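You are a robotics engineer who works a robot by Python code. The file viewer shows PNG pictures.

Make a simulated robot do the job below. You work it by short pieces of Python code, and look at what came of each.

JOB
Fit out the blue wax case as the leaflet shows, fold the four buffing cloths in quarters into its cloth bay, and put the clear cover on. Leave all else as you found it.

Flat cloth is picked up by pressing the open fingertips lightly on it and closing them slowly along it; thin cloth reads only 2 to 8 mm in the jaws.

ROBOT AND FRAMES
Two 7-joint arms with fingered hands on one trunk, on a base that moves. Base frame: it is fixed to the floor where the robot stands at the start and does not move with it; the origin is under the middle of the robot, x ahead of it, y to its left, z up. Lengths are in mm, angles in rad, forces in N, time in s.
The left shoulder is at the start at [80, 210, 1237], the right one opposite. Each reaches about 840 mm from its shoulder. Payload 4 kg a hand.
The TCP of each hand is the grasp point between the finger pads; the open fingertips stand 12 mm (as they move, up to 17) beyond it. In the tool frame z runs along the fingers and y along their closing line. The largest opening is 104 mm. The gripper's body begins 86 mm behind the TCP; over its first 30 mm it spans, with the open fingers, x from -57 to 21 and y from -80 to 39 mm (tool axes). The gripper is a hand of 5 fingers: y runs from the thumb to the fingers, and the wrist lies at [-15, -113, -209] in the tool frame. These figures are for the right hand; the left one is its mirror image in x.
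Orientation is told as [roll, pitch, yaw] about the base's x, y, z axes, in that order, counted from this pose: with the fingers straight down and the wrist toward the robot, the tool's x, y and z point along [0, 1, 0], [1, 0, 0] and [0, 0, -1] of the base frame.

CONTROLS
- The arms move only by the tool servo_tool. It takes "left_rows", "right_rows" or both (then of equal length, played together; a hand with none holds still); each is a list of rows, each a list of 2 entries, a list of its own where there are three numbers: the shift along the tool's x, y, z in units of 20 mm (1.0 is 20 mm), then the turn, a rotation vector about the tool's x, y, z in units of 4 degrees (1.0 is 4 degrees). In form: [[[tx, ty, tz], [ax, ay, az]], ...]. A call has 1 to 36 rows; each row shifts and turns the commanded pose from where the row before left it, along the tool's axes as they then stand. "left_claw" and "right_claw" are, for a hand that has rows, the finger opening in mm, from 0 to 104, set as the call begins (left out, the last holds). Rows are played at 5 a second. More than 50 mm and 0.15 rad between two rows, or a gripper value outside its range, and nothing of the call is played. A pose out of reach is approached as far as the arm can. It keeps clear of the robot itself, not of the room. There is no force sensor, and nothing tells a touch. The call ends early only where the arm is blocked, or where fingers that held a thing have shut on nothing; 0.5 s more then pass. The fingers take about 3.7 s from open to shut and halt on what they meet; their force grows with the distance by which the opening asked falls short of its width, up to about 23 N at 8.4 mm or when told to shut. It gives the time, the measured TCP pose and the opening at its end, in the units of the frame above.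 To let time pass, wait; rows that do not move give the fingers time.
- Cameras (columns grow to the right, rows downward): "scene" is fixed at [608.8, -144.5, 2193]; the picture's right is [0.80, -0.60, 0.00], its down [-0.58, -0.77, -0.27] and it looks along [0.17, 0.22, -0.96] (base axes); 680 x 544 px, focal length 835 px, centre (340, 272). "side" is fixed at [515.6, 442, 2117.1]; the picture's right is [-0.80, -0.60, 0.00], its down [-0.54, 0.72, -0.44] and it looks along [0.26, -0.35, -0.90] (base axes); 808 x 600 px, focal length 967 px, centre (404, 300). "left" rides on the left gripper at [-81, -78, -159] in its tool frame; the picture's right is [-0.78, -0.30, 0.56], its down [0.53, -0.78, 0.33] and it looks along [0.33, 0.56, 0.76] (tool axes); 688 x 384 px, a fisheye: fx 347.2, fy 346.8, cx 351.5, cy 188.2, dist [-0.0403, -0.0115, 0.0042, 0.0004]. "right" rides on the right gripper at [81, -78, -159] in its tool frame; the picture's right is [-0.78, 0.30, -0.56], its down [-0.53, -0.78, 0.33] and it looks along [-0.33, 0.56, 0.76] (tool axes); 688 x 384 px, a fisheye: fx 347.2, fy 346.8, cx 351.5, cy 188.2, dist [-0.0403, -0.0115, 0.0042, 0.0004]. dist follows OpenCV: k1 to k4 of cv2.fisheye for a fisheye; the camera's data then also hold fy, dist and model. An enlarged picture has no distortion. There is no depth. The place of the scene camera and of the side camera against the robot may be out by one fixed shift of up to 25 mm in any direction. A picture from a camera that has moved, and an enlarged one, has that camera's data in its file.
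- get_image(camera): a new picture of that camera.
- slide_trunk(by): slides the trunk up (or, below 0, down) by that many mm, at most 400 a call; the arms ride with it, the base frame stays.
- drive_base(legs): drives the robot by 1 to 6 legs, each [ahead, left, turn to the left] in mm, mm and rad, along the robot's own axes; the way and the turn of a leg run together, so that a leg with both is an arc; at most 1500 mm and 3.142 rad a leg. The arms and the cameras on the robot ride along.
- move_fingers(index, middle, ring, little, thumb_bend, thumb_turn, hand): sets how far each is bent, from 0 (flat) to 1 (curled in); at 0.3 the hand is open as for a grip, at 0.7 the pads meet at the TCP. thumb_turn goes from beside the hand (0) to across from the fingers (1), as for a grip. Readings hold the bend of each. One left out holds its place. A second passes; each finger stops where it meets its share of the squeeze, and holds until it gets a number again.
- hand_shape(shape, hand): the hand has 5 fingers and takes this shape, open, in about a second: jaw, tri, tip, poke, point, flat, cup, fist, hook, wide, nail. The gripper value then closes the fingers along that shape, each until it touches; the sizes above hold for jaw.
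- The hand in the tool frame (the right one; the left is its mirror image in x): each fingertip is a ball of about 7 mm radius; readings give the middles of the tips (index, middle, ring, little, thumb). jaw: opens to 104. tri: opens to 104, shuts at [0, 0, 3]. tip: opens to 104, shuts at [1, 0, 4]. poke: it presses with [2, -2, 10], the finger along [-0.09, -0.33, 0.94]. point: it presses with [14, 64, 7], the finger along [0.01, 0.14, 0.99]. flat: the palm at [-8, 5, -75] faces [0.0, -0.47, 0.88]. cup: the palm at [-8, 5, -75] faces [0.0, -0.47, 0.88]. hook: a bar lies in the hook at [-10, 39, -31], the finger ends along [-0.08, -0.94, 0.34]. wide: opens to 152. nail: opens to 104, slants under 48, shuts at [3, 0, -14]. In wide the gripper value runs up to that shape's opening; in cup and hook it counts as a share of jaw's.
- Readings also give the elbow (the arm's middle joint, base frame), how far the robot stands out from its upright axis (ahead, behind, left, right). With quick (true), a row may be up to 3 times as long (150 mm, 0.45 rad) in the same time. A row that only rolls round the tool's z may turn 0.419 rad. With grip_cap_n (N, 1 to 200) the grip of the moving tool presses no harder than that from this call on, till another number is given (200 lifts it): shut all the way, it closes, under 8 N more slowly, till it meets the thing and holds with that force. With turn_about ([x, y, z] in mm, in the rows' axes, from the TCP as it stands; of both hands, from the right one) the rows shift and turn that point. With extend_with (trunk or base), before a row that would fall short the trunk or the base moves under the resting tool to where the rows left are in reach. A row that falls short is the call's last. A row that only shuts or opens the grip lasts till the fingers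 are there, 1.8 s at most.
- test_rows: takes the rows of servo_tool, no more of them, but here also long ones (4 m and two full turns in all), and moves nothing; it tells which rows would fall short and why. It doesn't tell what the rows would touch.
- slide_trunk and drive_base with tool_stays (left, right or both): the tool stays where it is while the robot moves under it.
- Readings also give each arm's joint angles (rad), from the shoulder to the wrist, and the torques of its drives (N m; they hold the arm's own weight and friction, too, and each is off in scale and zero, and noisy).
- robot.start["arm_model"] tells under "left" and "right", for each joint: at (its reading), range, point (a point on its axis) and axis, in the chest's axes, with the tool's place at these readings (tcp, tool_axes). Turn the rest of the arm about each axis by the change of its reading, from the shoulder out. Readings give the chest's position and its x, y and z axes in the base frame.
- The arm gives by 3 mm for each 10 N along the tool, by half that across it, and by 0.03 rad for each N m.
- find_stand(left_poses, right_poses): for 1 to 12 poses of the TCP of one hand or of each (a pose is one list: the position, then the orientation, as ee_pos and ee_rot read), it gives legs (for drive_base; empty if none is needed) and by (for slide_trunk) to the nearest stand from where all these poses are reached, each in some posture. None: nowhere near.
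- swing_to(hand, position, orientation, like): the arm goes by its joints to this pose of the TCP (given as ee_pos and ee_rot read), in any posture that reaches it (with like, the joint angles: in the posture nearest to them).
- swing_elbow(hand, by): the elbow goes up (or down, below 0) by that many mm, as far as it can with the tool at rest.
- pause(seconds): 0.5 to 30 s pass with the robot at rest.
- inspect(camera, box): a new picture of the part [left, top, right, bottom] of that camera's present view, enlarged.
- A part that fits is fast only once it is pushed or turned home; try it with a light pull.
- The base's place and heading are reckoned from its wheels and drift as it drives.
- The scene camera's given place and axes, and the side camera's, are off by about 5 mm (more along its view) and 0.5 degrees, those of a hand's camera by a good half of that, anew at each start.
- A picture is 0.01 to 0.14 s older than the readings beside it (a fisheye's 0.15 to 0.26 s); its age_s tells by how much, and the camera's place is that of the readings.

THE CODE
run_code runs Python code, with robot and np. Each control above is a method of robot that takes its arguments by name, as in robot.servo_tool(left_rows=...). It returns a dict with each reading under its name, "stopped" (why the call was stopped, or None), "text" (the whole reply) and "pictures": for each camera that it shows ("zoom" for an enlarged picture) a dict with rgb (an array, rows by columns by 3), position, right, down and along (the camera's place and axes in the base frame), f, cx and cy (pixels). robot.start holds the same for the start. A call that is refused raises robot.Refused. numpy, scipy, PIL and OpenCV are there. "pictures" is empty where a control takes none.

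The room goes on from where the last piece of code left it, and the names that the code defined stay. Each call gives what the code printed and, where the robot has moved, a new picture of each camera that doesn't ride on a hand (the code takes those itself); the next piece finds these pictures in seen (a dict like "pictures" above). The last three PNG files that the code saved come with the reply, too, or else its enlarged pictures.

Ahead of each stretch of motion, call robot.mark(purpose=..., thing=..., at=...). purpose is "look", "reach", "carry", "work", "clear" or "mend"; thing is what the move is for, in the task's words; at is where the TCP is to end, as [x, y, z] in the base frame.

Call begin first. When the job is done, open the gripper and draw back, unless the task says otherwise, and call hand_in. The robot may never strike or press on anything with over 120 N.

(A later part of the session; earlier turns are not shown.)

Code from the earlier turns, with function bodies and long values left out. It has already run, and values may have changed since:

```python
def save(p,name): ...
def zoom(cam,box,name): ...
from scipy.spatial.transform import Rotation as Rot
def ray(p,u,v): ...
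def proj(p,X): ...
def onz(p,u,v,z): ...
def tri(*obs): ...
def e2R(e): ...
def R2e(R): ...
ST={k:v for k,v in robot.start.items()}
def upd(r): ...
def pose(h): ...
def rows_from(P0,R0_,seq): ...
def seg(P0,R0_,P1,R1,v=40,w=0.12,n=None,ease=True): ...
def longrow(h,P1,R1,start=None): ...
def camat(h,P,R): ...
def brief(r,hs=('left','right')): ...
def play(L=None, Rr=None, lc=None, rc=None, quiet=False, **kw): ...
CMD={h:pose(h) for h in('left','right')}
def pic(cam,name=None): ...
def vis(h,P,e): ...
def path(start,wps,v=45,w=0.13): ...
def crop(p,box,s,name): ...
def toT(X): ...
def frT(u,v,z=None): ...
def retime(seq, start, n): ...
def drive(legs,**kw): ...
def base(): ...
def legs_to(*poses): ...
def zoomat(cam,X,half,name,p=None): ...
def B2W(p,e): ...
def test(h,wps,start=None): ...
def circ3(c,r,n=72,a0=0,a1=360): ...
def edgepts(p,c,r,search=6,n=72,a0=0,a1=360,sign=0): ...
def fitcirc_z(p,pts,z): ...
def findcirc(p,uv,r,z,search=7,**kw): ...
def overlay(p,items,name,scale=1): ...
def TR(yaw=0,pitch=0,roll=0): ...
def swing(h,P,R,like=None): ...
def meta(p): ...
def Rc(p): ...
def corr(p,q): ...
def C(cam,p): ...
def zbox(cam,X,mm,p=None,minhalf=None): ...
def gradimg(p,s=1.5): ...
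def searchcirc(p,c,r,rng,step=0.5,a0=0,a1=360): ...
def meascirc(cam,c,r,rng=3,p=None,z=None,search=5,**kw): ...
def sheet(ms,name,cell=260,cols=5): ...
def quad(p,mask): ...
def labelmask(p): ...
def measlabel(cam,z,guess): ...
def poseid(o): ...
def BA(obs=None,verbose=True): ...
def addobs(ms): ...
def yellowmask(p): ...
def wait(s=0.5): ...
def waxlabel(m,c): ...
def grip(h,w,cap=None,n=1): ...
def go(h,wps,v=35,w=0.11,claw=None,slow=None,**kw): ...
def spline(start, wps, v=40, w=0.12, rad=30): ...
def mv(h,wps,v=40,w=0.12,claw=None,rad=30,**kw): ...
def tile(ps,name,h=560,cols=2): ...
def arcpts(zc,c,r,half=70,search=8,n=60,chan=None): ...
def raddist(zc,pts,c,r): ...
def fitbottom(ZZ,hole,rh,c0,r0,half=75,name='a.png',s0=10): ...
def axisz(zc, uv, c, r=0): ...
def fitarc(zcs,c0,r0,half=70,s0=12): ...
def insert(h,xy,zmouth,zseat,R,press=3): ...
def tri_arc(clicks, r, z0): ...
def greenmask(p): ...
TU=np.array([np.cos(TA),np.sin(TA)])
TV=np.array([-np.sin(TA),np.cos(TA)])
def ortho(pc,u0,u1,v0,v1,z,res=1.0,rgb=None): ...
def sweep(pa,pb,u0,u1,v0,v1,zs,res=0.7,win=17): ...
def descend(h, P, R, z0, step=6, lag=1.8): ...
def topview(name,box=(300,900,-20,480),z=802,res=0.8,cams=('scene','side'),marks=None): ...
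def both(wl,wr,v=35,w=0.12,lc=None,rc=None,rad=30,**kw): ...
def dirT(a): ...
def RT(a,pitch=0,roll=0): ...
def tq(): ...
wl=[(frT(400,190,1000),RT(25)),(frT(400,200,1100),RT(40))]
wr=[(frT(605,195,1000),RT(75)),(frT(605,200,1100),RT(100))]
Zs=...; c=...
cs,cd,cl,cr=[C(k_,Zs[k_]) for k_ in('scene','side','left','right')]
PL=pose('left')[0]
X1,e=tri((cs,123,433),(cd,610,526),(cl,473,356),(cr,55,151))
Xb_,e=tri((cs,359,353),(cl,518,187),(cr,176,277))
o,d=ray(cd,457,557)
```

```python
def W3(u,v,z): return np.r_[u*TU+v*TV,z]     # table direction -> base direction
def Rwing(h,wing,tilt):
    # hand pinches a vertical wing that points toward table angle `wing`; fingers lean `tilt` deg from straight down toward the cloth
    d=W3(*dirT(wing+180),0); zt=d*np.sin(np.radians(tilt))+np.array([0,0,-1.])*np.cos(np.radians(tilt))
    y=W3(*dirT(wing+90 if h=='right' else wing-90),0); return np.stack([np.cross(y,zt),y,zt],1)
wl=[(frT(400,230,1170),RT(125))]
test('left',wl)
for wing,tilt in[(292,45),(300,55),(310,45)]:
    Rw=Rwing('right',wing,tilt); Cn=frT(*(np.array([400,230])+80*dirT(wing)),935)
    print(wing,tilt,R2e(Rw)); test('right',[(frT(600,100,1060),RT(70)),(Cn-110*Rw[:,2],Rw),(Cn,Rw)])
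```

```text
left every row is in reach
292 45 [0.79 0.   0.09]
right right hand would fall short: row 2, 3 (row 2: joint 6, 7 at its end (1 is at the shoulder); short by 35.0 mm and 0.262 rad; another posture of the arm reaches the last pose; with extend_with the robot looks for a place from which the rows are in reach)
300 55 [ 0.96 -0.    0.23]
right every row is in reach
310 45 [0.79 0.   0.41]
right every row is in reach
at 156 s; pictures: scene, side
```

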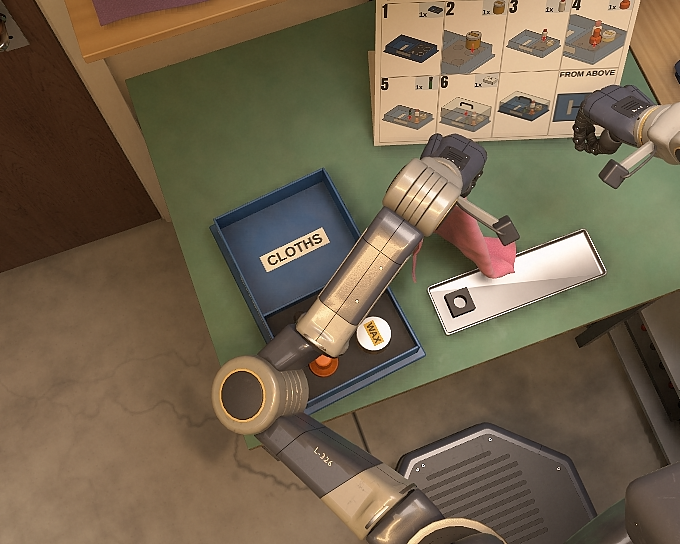

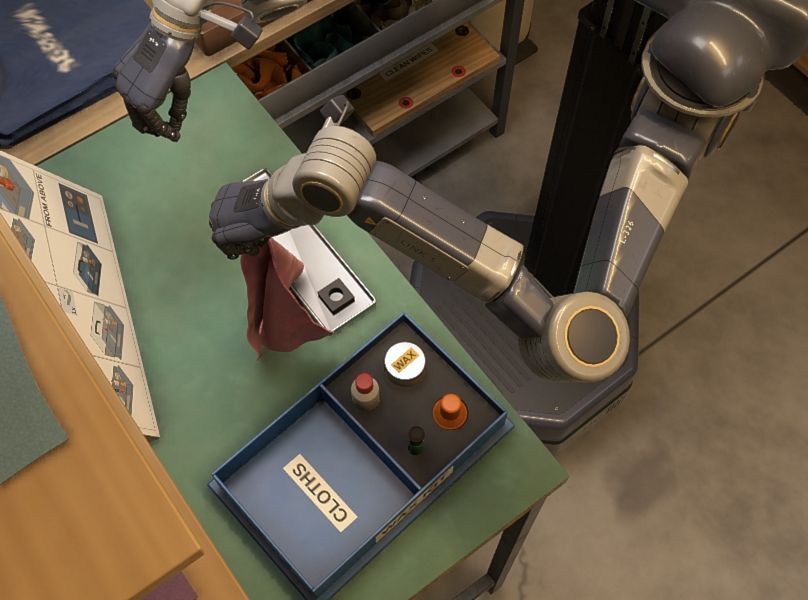

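```python
wl=[(frT(420,215,1165),RT(70)),(frT(410,235,1175),RT(135))]
Rw=Rwing('right',308,55); Cn=frT(*(np.array([410,235])+80*dirT(305)),940)
wr=[(frT(620,120,1060),RT(75,0,0.4)),(Cn-115*Rw[:,2],Rw)]
if test('left',wl) and test('right',wr):
    robot.mark(purpose='reach',thing='buffing cloth',at=Cn.tolist())
    both(wl,wr,v=25,w=0.1,rc=55); wait(2.0)
    c=frT(420,210,1000)
    Zs={cam:zbox(cam,c,200) for cam in('scene','side')}; Zs['left']=pic('left'); Zs['right']=pic('right')
    tile([Zs['scene'],Zs['side']],'a.png',h=600); tile([Zs['left'],Zs['right']],'b.png',h=384)
```

```text
left every row is in reach
right every row is in reach
t 160.0 stopped: None
  left [ 993.3  125.1 1173.6] [0.0, 0.002, 2.063] grip 0.2
  right [1052.   -36.6 1005.2] [0.96, -0.002, 0.374] grip 55.1
at 162 s; pictures: scene, side, a.png, b.png
```

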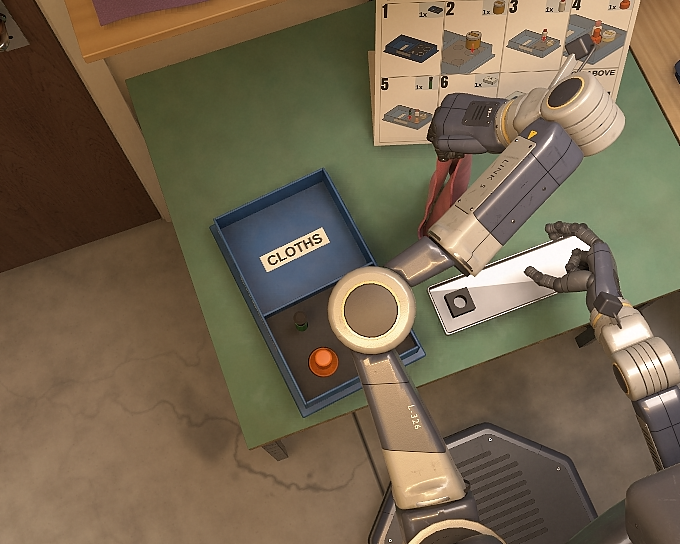

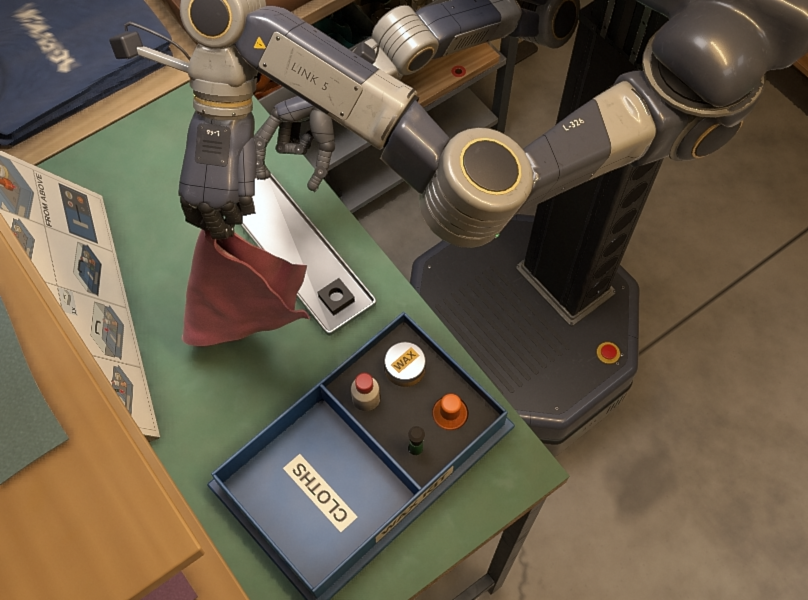

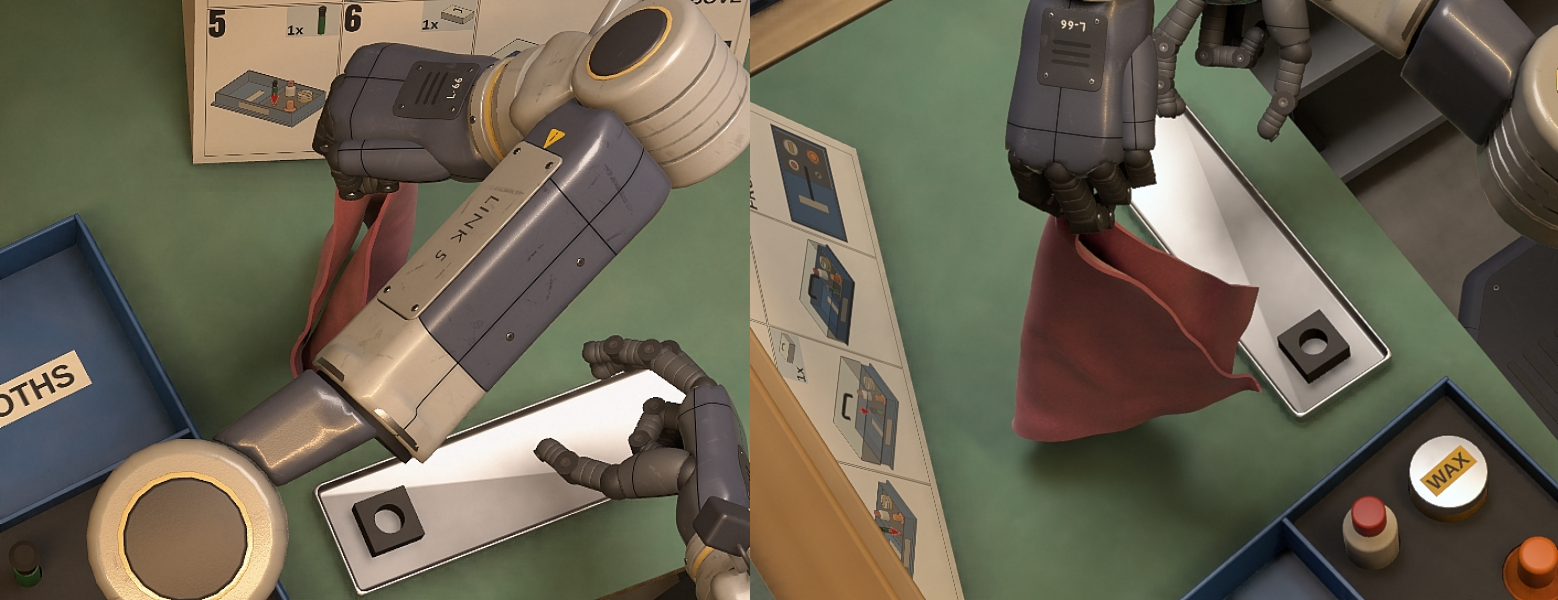

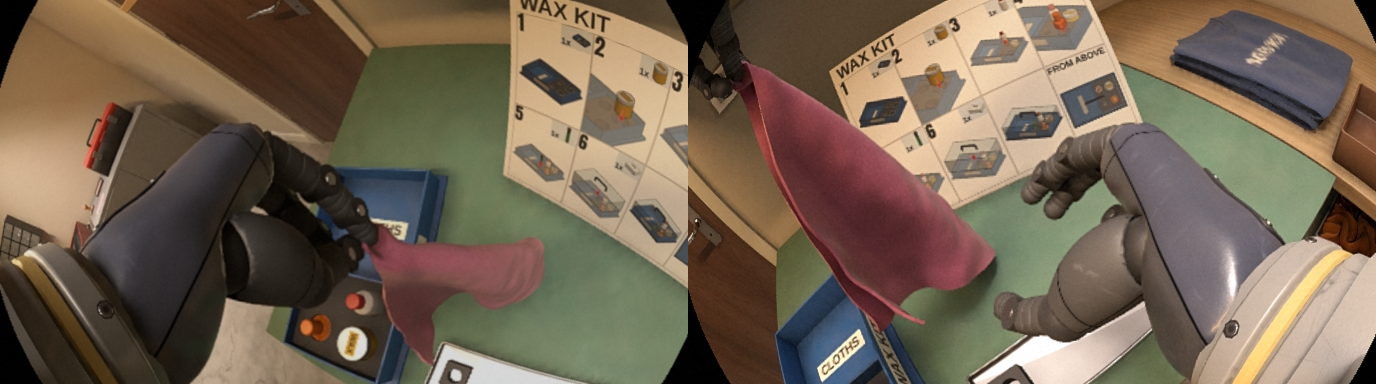

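```python
cs,cd,cl,cr=[C(k_,Zs[k_]) for k_ in('scene','side','left','right')]
X1,e=tri((cd,508,287),(cr,236,322),(cl,430,363)); print('wing 1',toT(X1),e)
X2,e=tri((cd,509,390),(cr,205,329)); print('wing 2',toT(X2),e)
def ok(h,wps,start=None):
    return robot.test_rows(**{h+'_rows':rows_from(*(start or CMD[h]),[(np.array(p,float),R) for p,R in wps])})['text'].startswith('every')
for pos in[(410,235),(410,180),(350,200),(480,200),(450,130)]:
    print('left',pos,[a for a in(145,155,165,175,185,195) if ok('left',[(frT(*pos,1175),RT(a))])])
for pos in[(400,150),(450,120),(500,150),(450,50)]:
    for tilt in(40,55,70,85):
        print('right',pos,tilt,[w_ for w_ in(300,290,280,270,260,250,240) if ok('right',[(frT(*pos,940),Rwing('right',w_,tilt))])])
```

```text
wing 1 [411.29 139.94 954.1 ] [0.77 3.7  3.32]
wing 2 [363.37 178.11 919.49] [3.57 3.57]
left (410, 235) [145, 155]
left (410, 180) []
left (350, 200) [145]
left (480, 200) [145]
left (450, 130) []
right (400, 150) 40 [300, 290, 280, 270, 260, 250, 240]
right (400, 150) 55 [300, 290, 280, 270, 260, 250, 240]
right (400, 150) 70 [300, 290, 280, 270, 260]
right (400, 150) 85 []
right (450, 120) 40 [300, 290, 280, 270, 260, 250, 240]
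right (450, 120) 55 [300, 290, 280, 270, 260, 250, 240]
right (450, 120) 70 [300, 290, 280, 270, 260, 250]
right (450, 120) 85 []
right (500, 150) 40 [300, 290, 280, 270, 260, 250, 240]
right (500, 150) 55 [300, 290, 280, 270, 260, 250, 240]
right (500, 150) 70 [300, 290, 280, 270, 260, 250, 240]
right (500, 150) 85 []
right (450, 50) 40 [300, 290, 280, 270, 260, 250, 240]
right (450, 50) 55 [300, 290, 280, 270, 260, 250, 240]
right (450, 50) 70 [300, 290, 280, 270, 260, 250, 240]
right (450, 50) 85 []
at 163 s; pictures: scene, side
```

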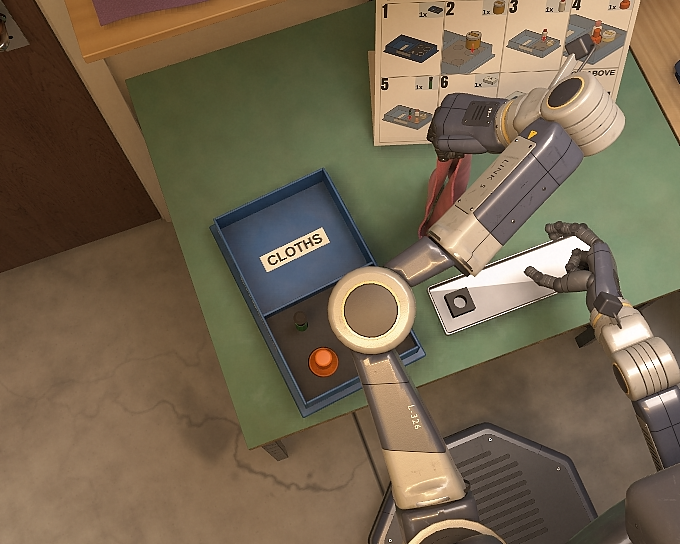

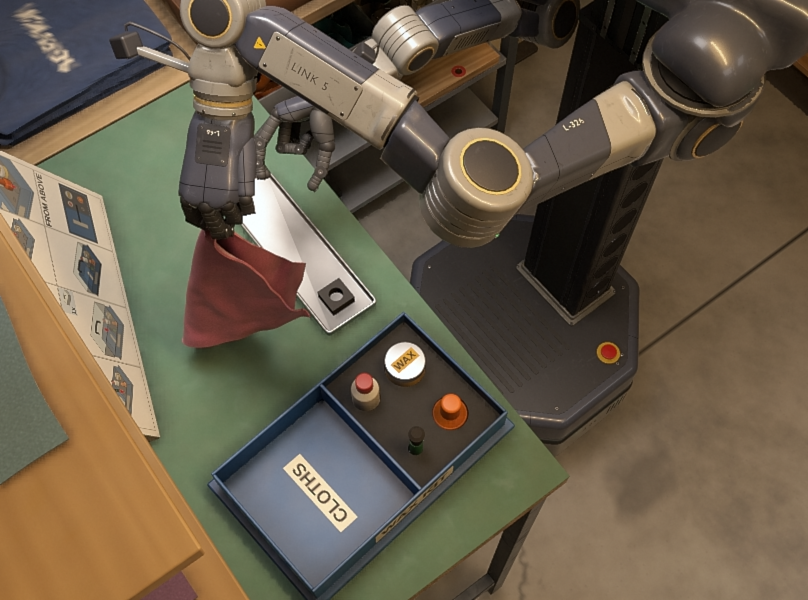

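```python
c=X1+W3(0,25,0)
Zw={cam:zbox(cam,c,75) for cam in('side','right','left')}
save(Zw['side'],'a.png');save(Zw['right'],'b.png');save(Zw['left'],'c.png')
```

```text
at 163 s; pictures: a.png, b.png, c.png
```

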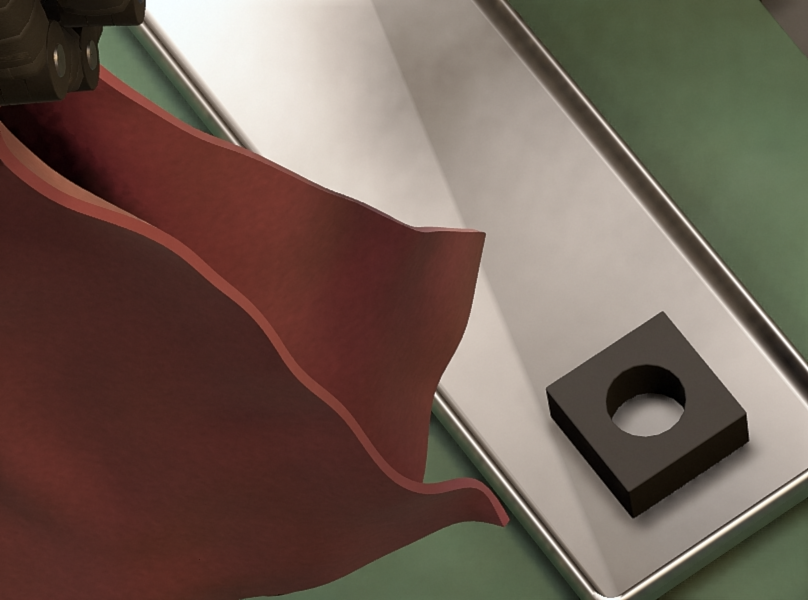

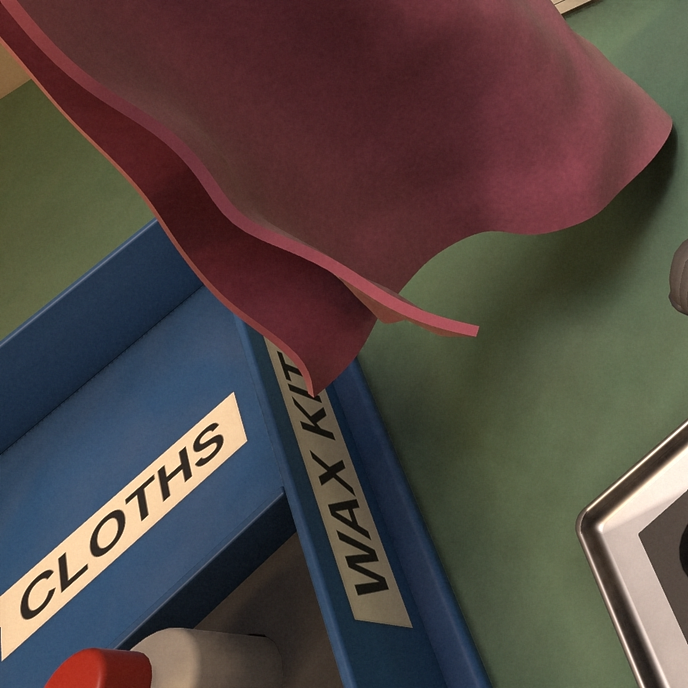

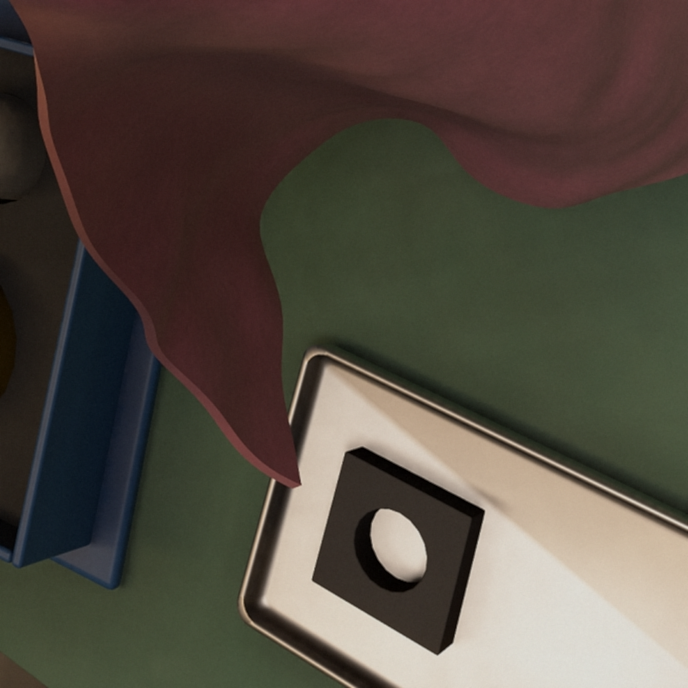

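```python
def dens(pl,step=1.5):
    pl=np.array(pl,float); d=np.r_[0,np.cumsum(np.linalg.norm(np.diff(pl,axis=0),axis=1))]; s=np.arange(0,d[-1],step)
    return np.stack([np.interp(s,d,pl[:,0]),np.interp(s,d,pl[:,1])],1)
def curve3(pa,pla,pb,plb):
    qb=dens(plb); rb=[ray(pb,*q) for q in qb]; ob=rb[0][0]; db=np.array([r[1] for r in rb]); out=[]
    for q in pla:
        o,d=ray(pa,*q); n=np.cross(d,db); dist=abs(n@(ob-o))/np.linalg.norm(n,axis=1); i=np.argmin(dist)
        X,e=tri((pa,*q),(pb,*qb[i])); out.append((toT(X),dist[i]))
    return out
cd,cr,cl=[C(k_,Zw[k_]) for k_ in('side','right','left')]
X1,e=tri((cd,485,233),(cr,478,331),(cl,299,484)); print(toT(X1),e)
for X,e in curve3(cd,[(450,230),(420,228),(375,210),(330,192),(245,150)],cr,[(478,331),(430,317),(380,293),(330,262),(280,240),(235,215),(190,155),(130,103)]): print('up',X,round(e,1))
for X,e in curve3(cd,[(478,270),(470,310),(460,345),(438,390),(428,440)],cl,[(299,484),(285,400),(283,320),(262,225),(280,180),(340,130),(390,118)]): print('down',X,round(e,1))
print('wing 2',toT(tri((cd,507,522),(cr,314,397))[0]))
for X,e in curve3(cd,[(480,484),(425,488),(380,455),(340,410),(300,372)],cr,[(314,397),(305,365),(260,328),(210,285),(160,215),(100,150)]): print('up2',X,round(e,1))
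```

```text
[418.02 138.49 952.92] [1.05 1.4  0.4 ]
up [408.96 150.57 980.47] 0.0
up [ 402.42  160.94 1002.6 ] 0.0
up [ 401.39  171.6  1024.74] 0.1
up [ 401.37  181.45 1044.16] 0.0
up [ 409.95  186.86 1048.94] 21.2
down [412.13 144.   947.32] 0.1
down [406.3  150.86 942.35] 0.1
down [402.03 157.23 937.23] 0.0
down [396.71 167.84 933.03] 0.1
down [388.92 176.7  927.84] 0.1
wing 2 [357.19 174.26 931.07]
up2 [364.2  175.73 942.76] 0.0
up2 [361.52 191.13 964.01] 0.0
up2 [364.96 199.03 986.3 ] 0.1
up2 [ 370.5   203.84 1007.16] 0.0
up2 [ 374.86  208.18 1024.03] 2.8
at 163 s; pictures: none, as the robot has not moved
```

```python
Rw=Rwing('right',306,55); Pn=frT(403.5,157,959)-4*Rw[:,2]
mv('right',[(Pn-55*Rw[:,2],Rw),(Pn,Rw)],v=25,claw=42,rad=20)
za=zbox('right',Pn,60)
grip('right',0,cap=15); wait()
zb=zbox('right',Pn,60); zc_=zbox('side',Pn,75)
tile([za,zb,zc_],'a.png',cols=3,h=480)
```

```text
t 164.9 stopped: None
  right [965.2  50.2 960.5] [0.956, 0.0, 0.332] grip 42.1
t 167.9 None grip 0.0 [[10.9, -0.2, 2.8], [-9.6, 0.4, 5.0], [-24.7, -7.5, -59.7], [-36.6, -6.6, -66.4], [-1.0, -7.1, 3.1]]
at 169 s; pictures: scene, side, a.png
```

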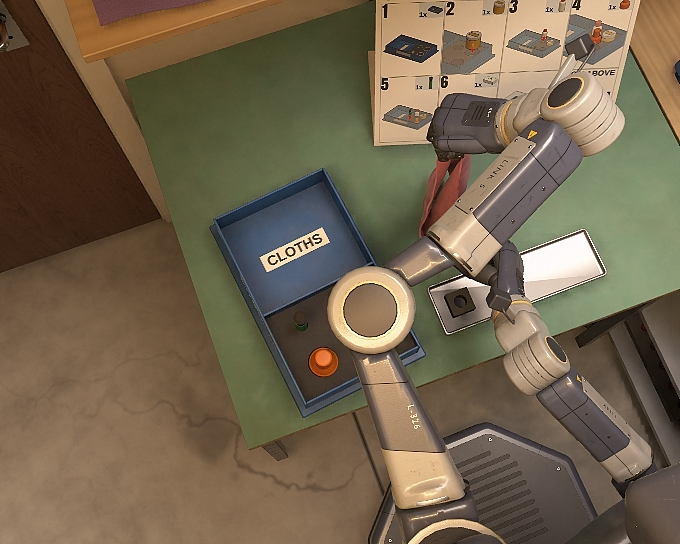

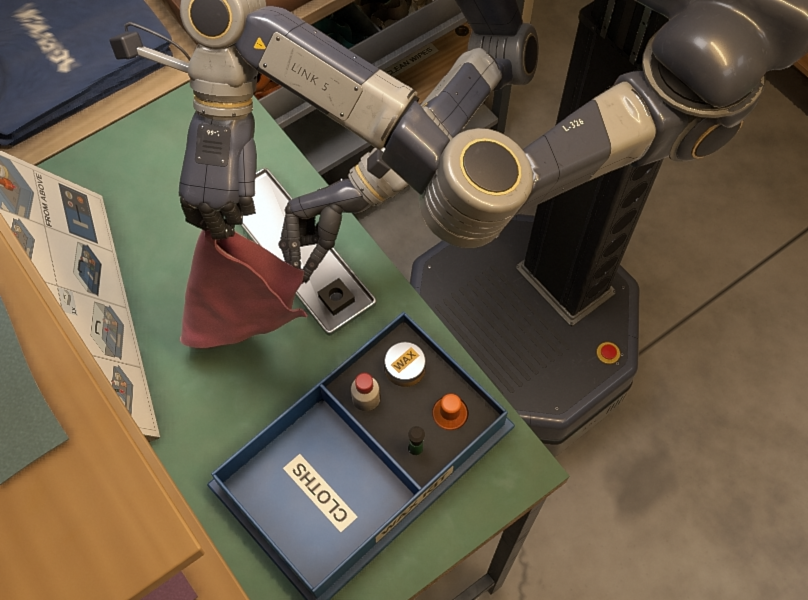

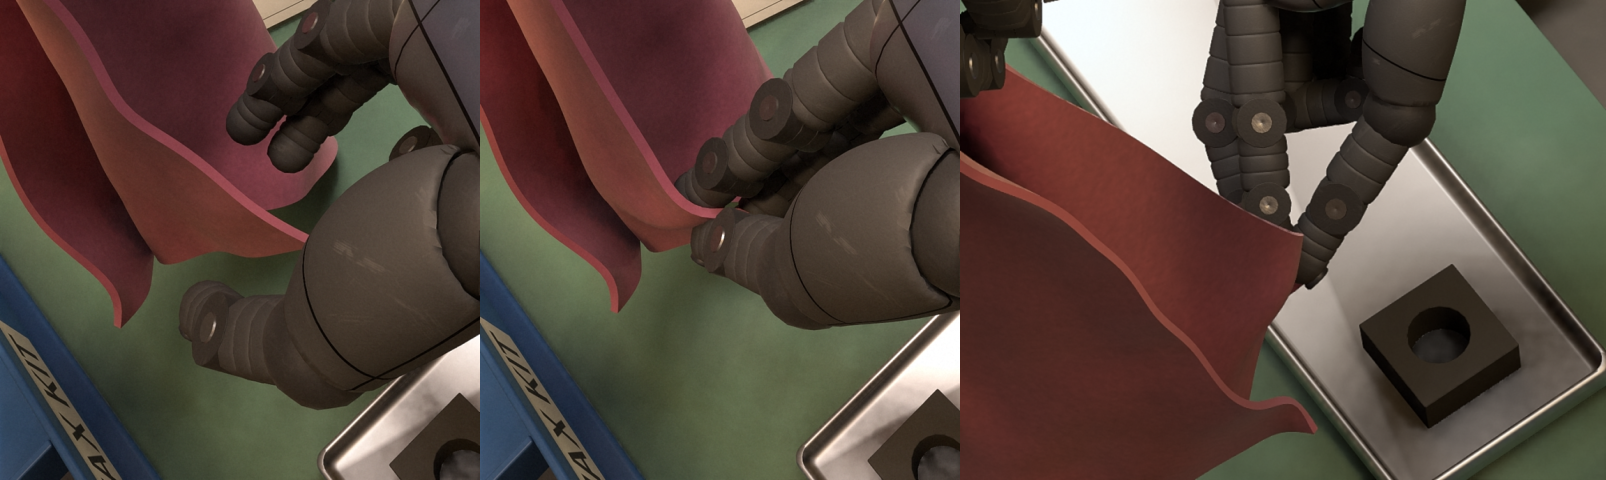

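```python
def slerpR(A,B,s): return A@Rot.from_rotvec(Rot.from_matrix(A.T@B).as_rotvec()*s).as_matrix()
def pairpath(PL1,RL1,PR1,RR1,v=28,w=0.11,dip=8):
    (PL0,RL0),(PR0,RR0)=CMD['left'],CMD['right']; d0,d1=PR0-PL0,PR1-PL1; l0,l1=np.linalg.norm(d0),np.linalg.norm(d1)
    ax=np.cross(d0,d1); ang=np.arctan2(np.linalg.norm(ax),d0@d1); ax=ax/max(np.linalg.norm(ax),1e-9)
    n=int(np.ceil(max((np.linalg.norm(PR1-PR0)*1.15)/v,np.linalg.norm(PL1-PL0)/v,np.linalg.norm(Rot.from_matrix(RL0.T@RL1).as_rotvec())/w,np.linalg.norm(Rot.from_matrix(RR0.T@RR1).as_rotvec())/w)))+1
    ts=np.cumsum(np.r_[0.5,np.ones(max(n-2,0)),0.5]); ts/=ts[-1]; L=[];Rr=[]
    for s in ts:
        P=PL0+(PL1-PL0)*s; d=Rot.from_rotvec(ax*ang*s).apply(d0/l0)*(l0+(l1-l0)*s-dip*np.sin(np.pi*s))
        L.append((P,slerpR(RL0,RL1,s))); Rr.append((P+d,slerpR(RR0,RR1,s)))
    return L,Rr
def testseq(L,Rr):
    a={}
    if L: a['left_rows']=rows_from(*CMD['left'],L[:36])
    if Rr: a['right_rows']=rows_from(*CMD['right'],Rr[:36])
    t=robot.test_rows(**a)['text']; good='short' not in t
    if not good: print(t[:700])
    return good
print(np.linalg.norm(CMD['left'][0]-CMD['right'][0]))
L,Rr=pairpath(frT(385,200,1095),RT(55),frT(611,200,1095),Rwing('right',360+10,15))
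if testseq(L,Rr):
    robot.mark(purpose='work',thing='buffing cloth',at=frT(611,200,1095).tolist())
    play(L,Rr,rc=0,lc=0,grip_cap_n=18); wait(1.5)
    c=frT(500,200,970)
    Zs={cam:zbox(cam,c,200) for cam in('scene','side')}; Zs['left']=pic('left'); Zs['right']=pic('right')
    tile([Zs['scene'],Zs['side']],'a.png',h=600); tile([Zs['left'],Zs['right']],'b.png',h=384)
```

```text
228.46356912543385
t 171.9 stopped: None
  left [ 958.8   99.3 1093.5] [0.002, 0.0, 0.67] grip 0.0
  right [1175.3   35.  1094. ] [0.26, 0.0, 1.452] grip 0.0
at 174 s; pictures: scene, side, a.png, b.png
```

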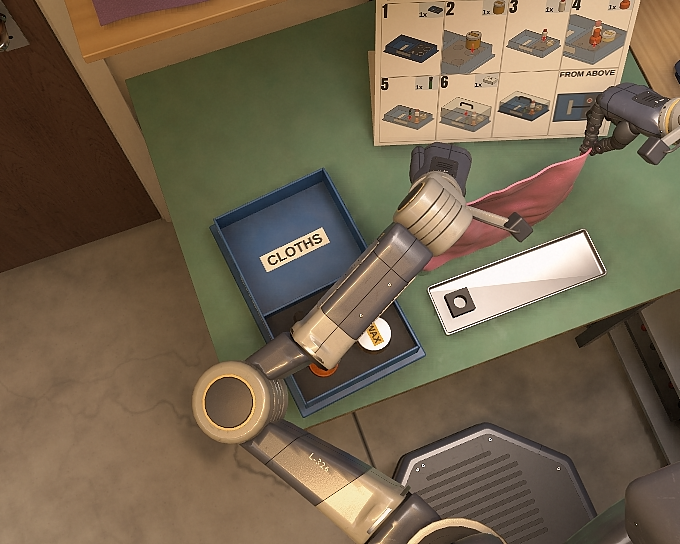

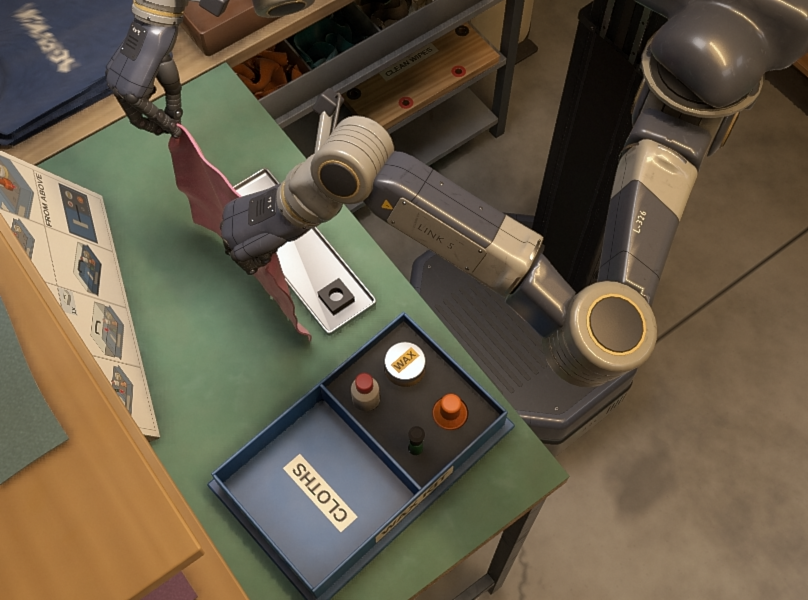

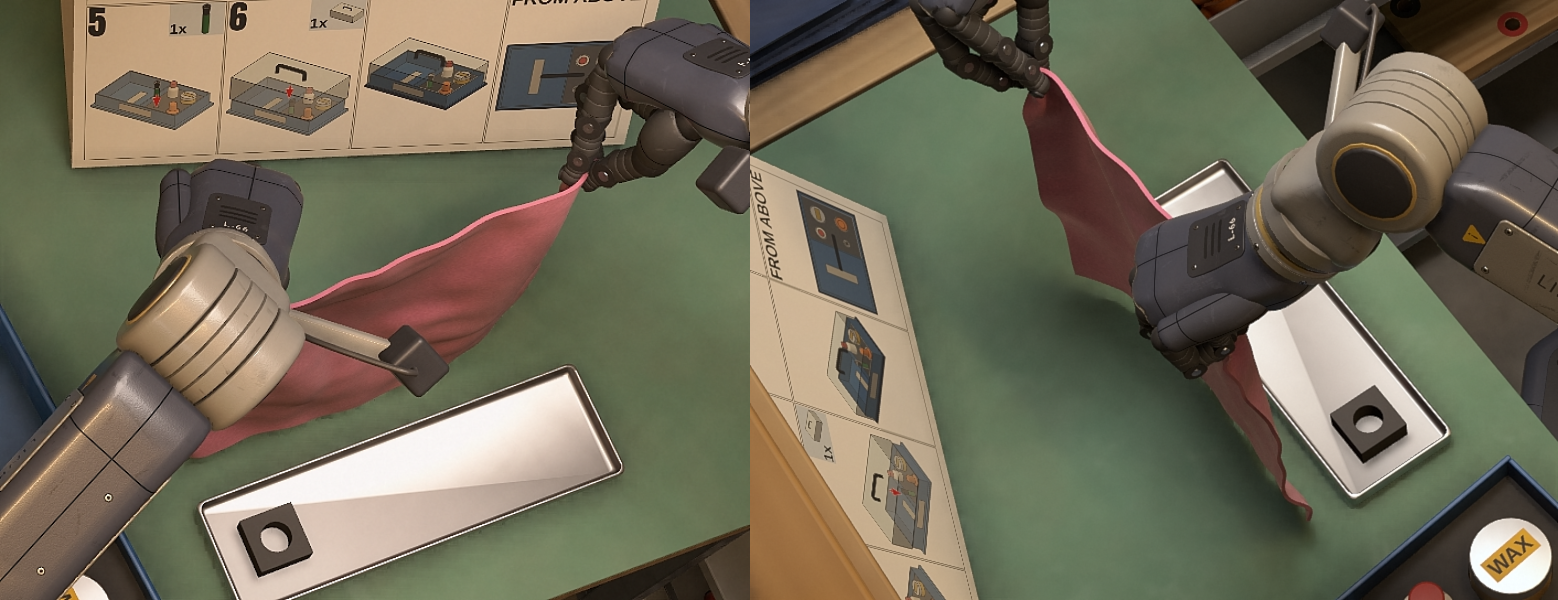

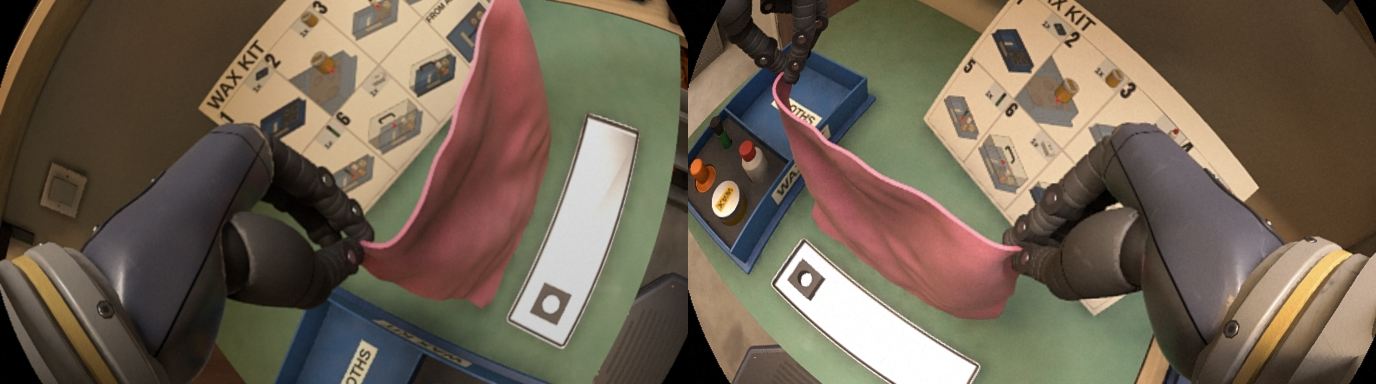

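```python
cs,cd,cl,cr=[C(k_,Zs[k_]) for k_ in('scene','side','left','right')]
Xa,e=tri((cl,486,306),(cd,560,520),(cr,124,220)); print('BL',toT(Xa),e)
za=zbox('right',frT(610,230,840),70); zb=zbox('side',frT(610,230,840),70); zl=zbox('left',pose('left')[0],40); zr=zbox('right',pose('right')[0],40)
tile([za,zb,zl,zr],'a.png')
o,d=ray(cd,325,275)
for z_ in(820,835,850,865): print(toT(o+d*(z_-o[2])/d[2]))
print(ST['left_fingertips'],ST['right_fingertips'])
```

```text
BL [371.92 175.45 823.4 ] [3.54 4.3  5.21]
[642.73 210.15 820.  ]
[633.31 212.33 835.  ]
[623.9  214.51 850.  ]
[614.49 216.68 865.  ]
[[-9.2, 8.4, 4.1], [8.9, 4.6, 3.9], [25.2, -3.5, -65.0], [36.6, -5.2, -70.7], [0.2, 1.3, -0.3]] [[9.4, -0.2, 3.2], [-9.6, 0.4, 5.0], [-25.2, -5.2, -65.8], [-36.7, -6.6, -70.3], [0.0, -5.7, 2.9]]
at 176 s; pictures: a.png
```

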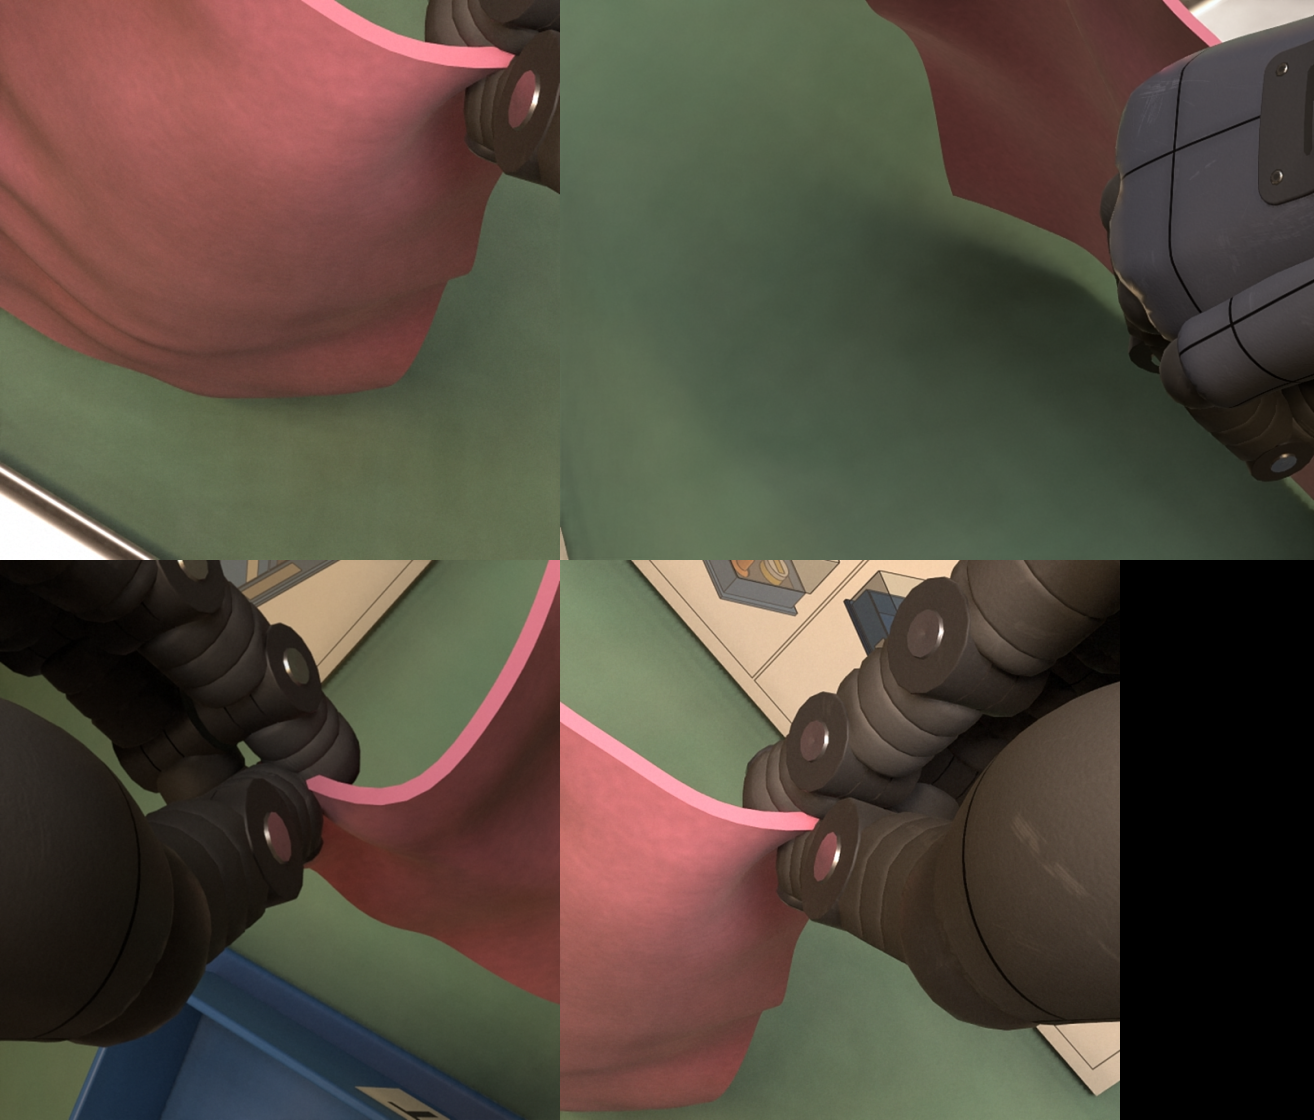

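```python
LLc,LRc=frT(383,424,804),frT(783,295.5,804); eb=(LRc-LLc)/np.linalg.norm(LRc-LLc)
o,d=ray(cl,199,108); t=((LLc-o)@eb)/(d@eb); TLc=o+t*d; print('leaflet top left',toT(TLc))
nl=np.cross(eb,TLc-LLc); nl/=np.linalg.norm(nl); print('normal',nl)
HB={'right':np.array([[x,y,z] for x in(-58,22) for y,z in[(-20,10),(20,10),(62,-35),(62,-60),(20,-129),(-68,-129),(-62,-50)]],float)}; HB['left']=HB['right']*[-1,1,1]
def leafclear(h,P,R): return ((P+HB[h]@R.T-LLc)@nl).min()
print(leafclear('right',frT(606,335,935),Rwing('right',365,15)),leafclear('left',frT(380,335,935),RT(85)))
def pairwp(wps,d=226,u0=380,RL=None,RR=None):
    return [(frT(u0,v,z),RL) for v,z in wps],[(frT(u0+d,v,z),RR) for v,z in wps]
RLh,RRh=Rwing('left',175,8),Rwing('right',365,12)
wl,wr=pairwp([(168,1088),(215,1048),(335,940)],d=230,u0=376,RL=RLh,RR=RRh)
if test('left',wl) and test('right',wr):
    robot.mark(purpose='work',thing='buffing cloth',at=wr[-1][0].tolist())
    both(wl[:1],wr[:1],v=15,w=0.1); wait(1.0)
    both(wl[1:],wr[1:],v=18,rad=16); wait(0.7)
    Zs['left']=pic('left'); Zs['right']=pic('right'); tile([Zs['left'],Zs['right']],'b.png',h=384)
    TVW=topview('a.png',box=(330,730,80,430),res=0.55,z=805)
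```

```text
leaflet top left [ 427.08  561.2  1068.53]
normal [-0.5  -0.72  0.48]
13.832843235496007 97.25516381095072
left every row is in reach
right every row is in reach
t 178.2 stopped: None
  left [ 941.5   71.1 1086.5] [-0.134, 0.002, 1.196] grip 0.0
  right [1161.2    6.1 1087.5] [0.21, 0.005, 1.365] grip 0.0
t 183.2 stopped: None
  left [988.7 231.7 938.6] [-0.136, -0.003, 1.196] grip 0.0
  right [1209.8  165.5  939.3] [0.208, 0.0, 1.367] grip 0.0
at 184 s; pictures: scene, side, b.png, a.png
```

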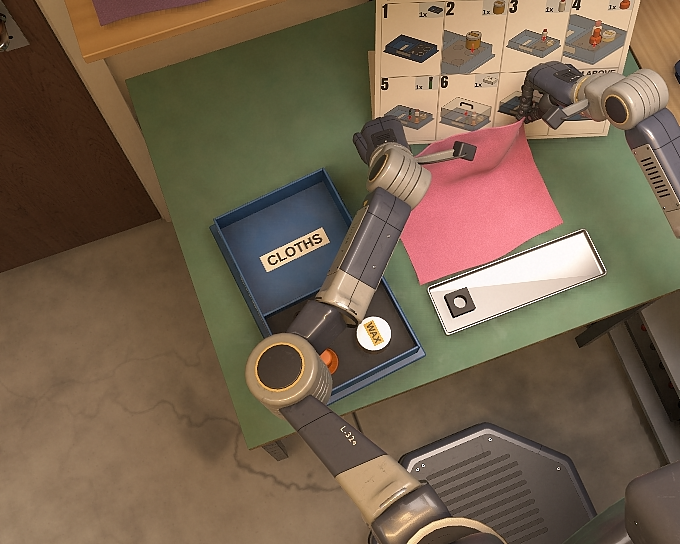

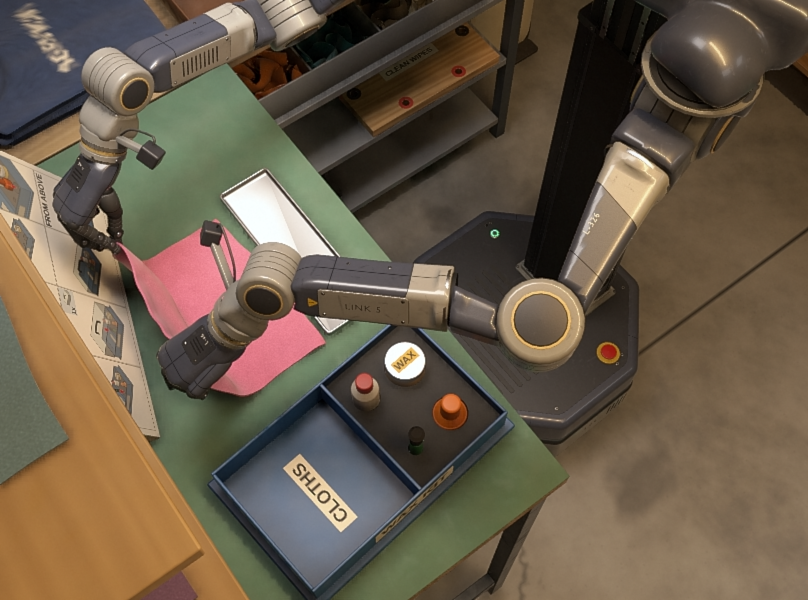

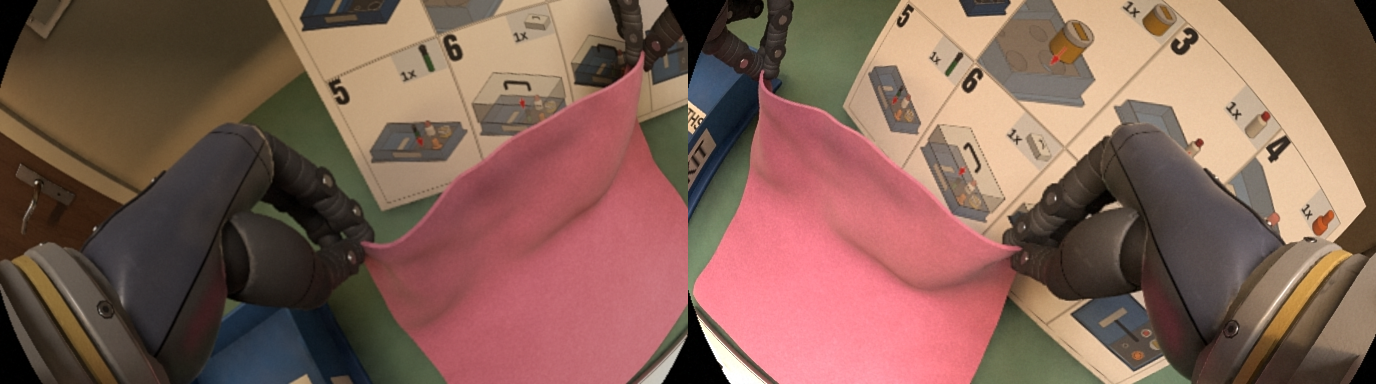

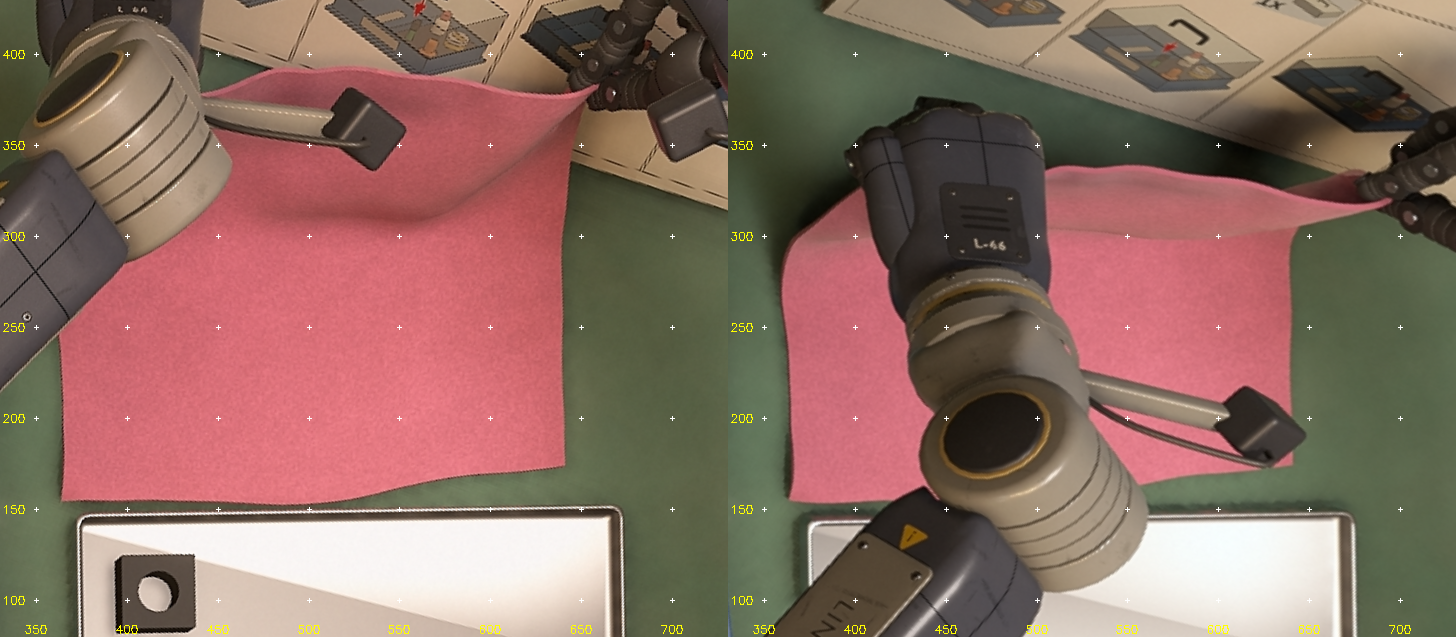

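```python
za=zbox('right',pose('left')[0],35); zb=zbox('left',pose('right')[0],35); zc_=zbox('side',pose('right')[0],50); zd=zbox('scene',pose('right')[0],50)
def gam(p,g=0.6): return (255*(p['rgb']/255.)**g).astype(np.uint8)
tile([gam(z) for z in(za,zb,zc_,zd)],'a.png')
```

```text
at 184 s; pictures: a.png
```

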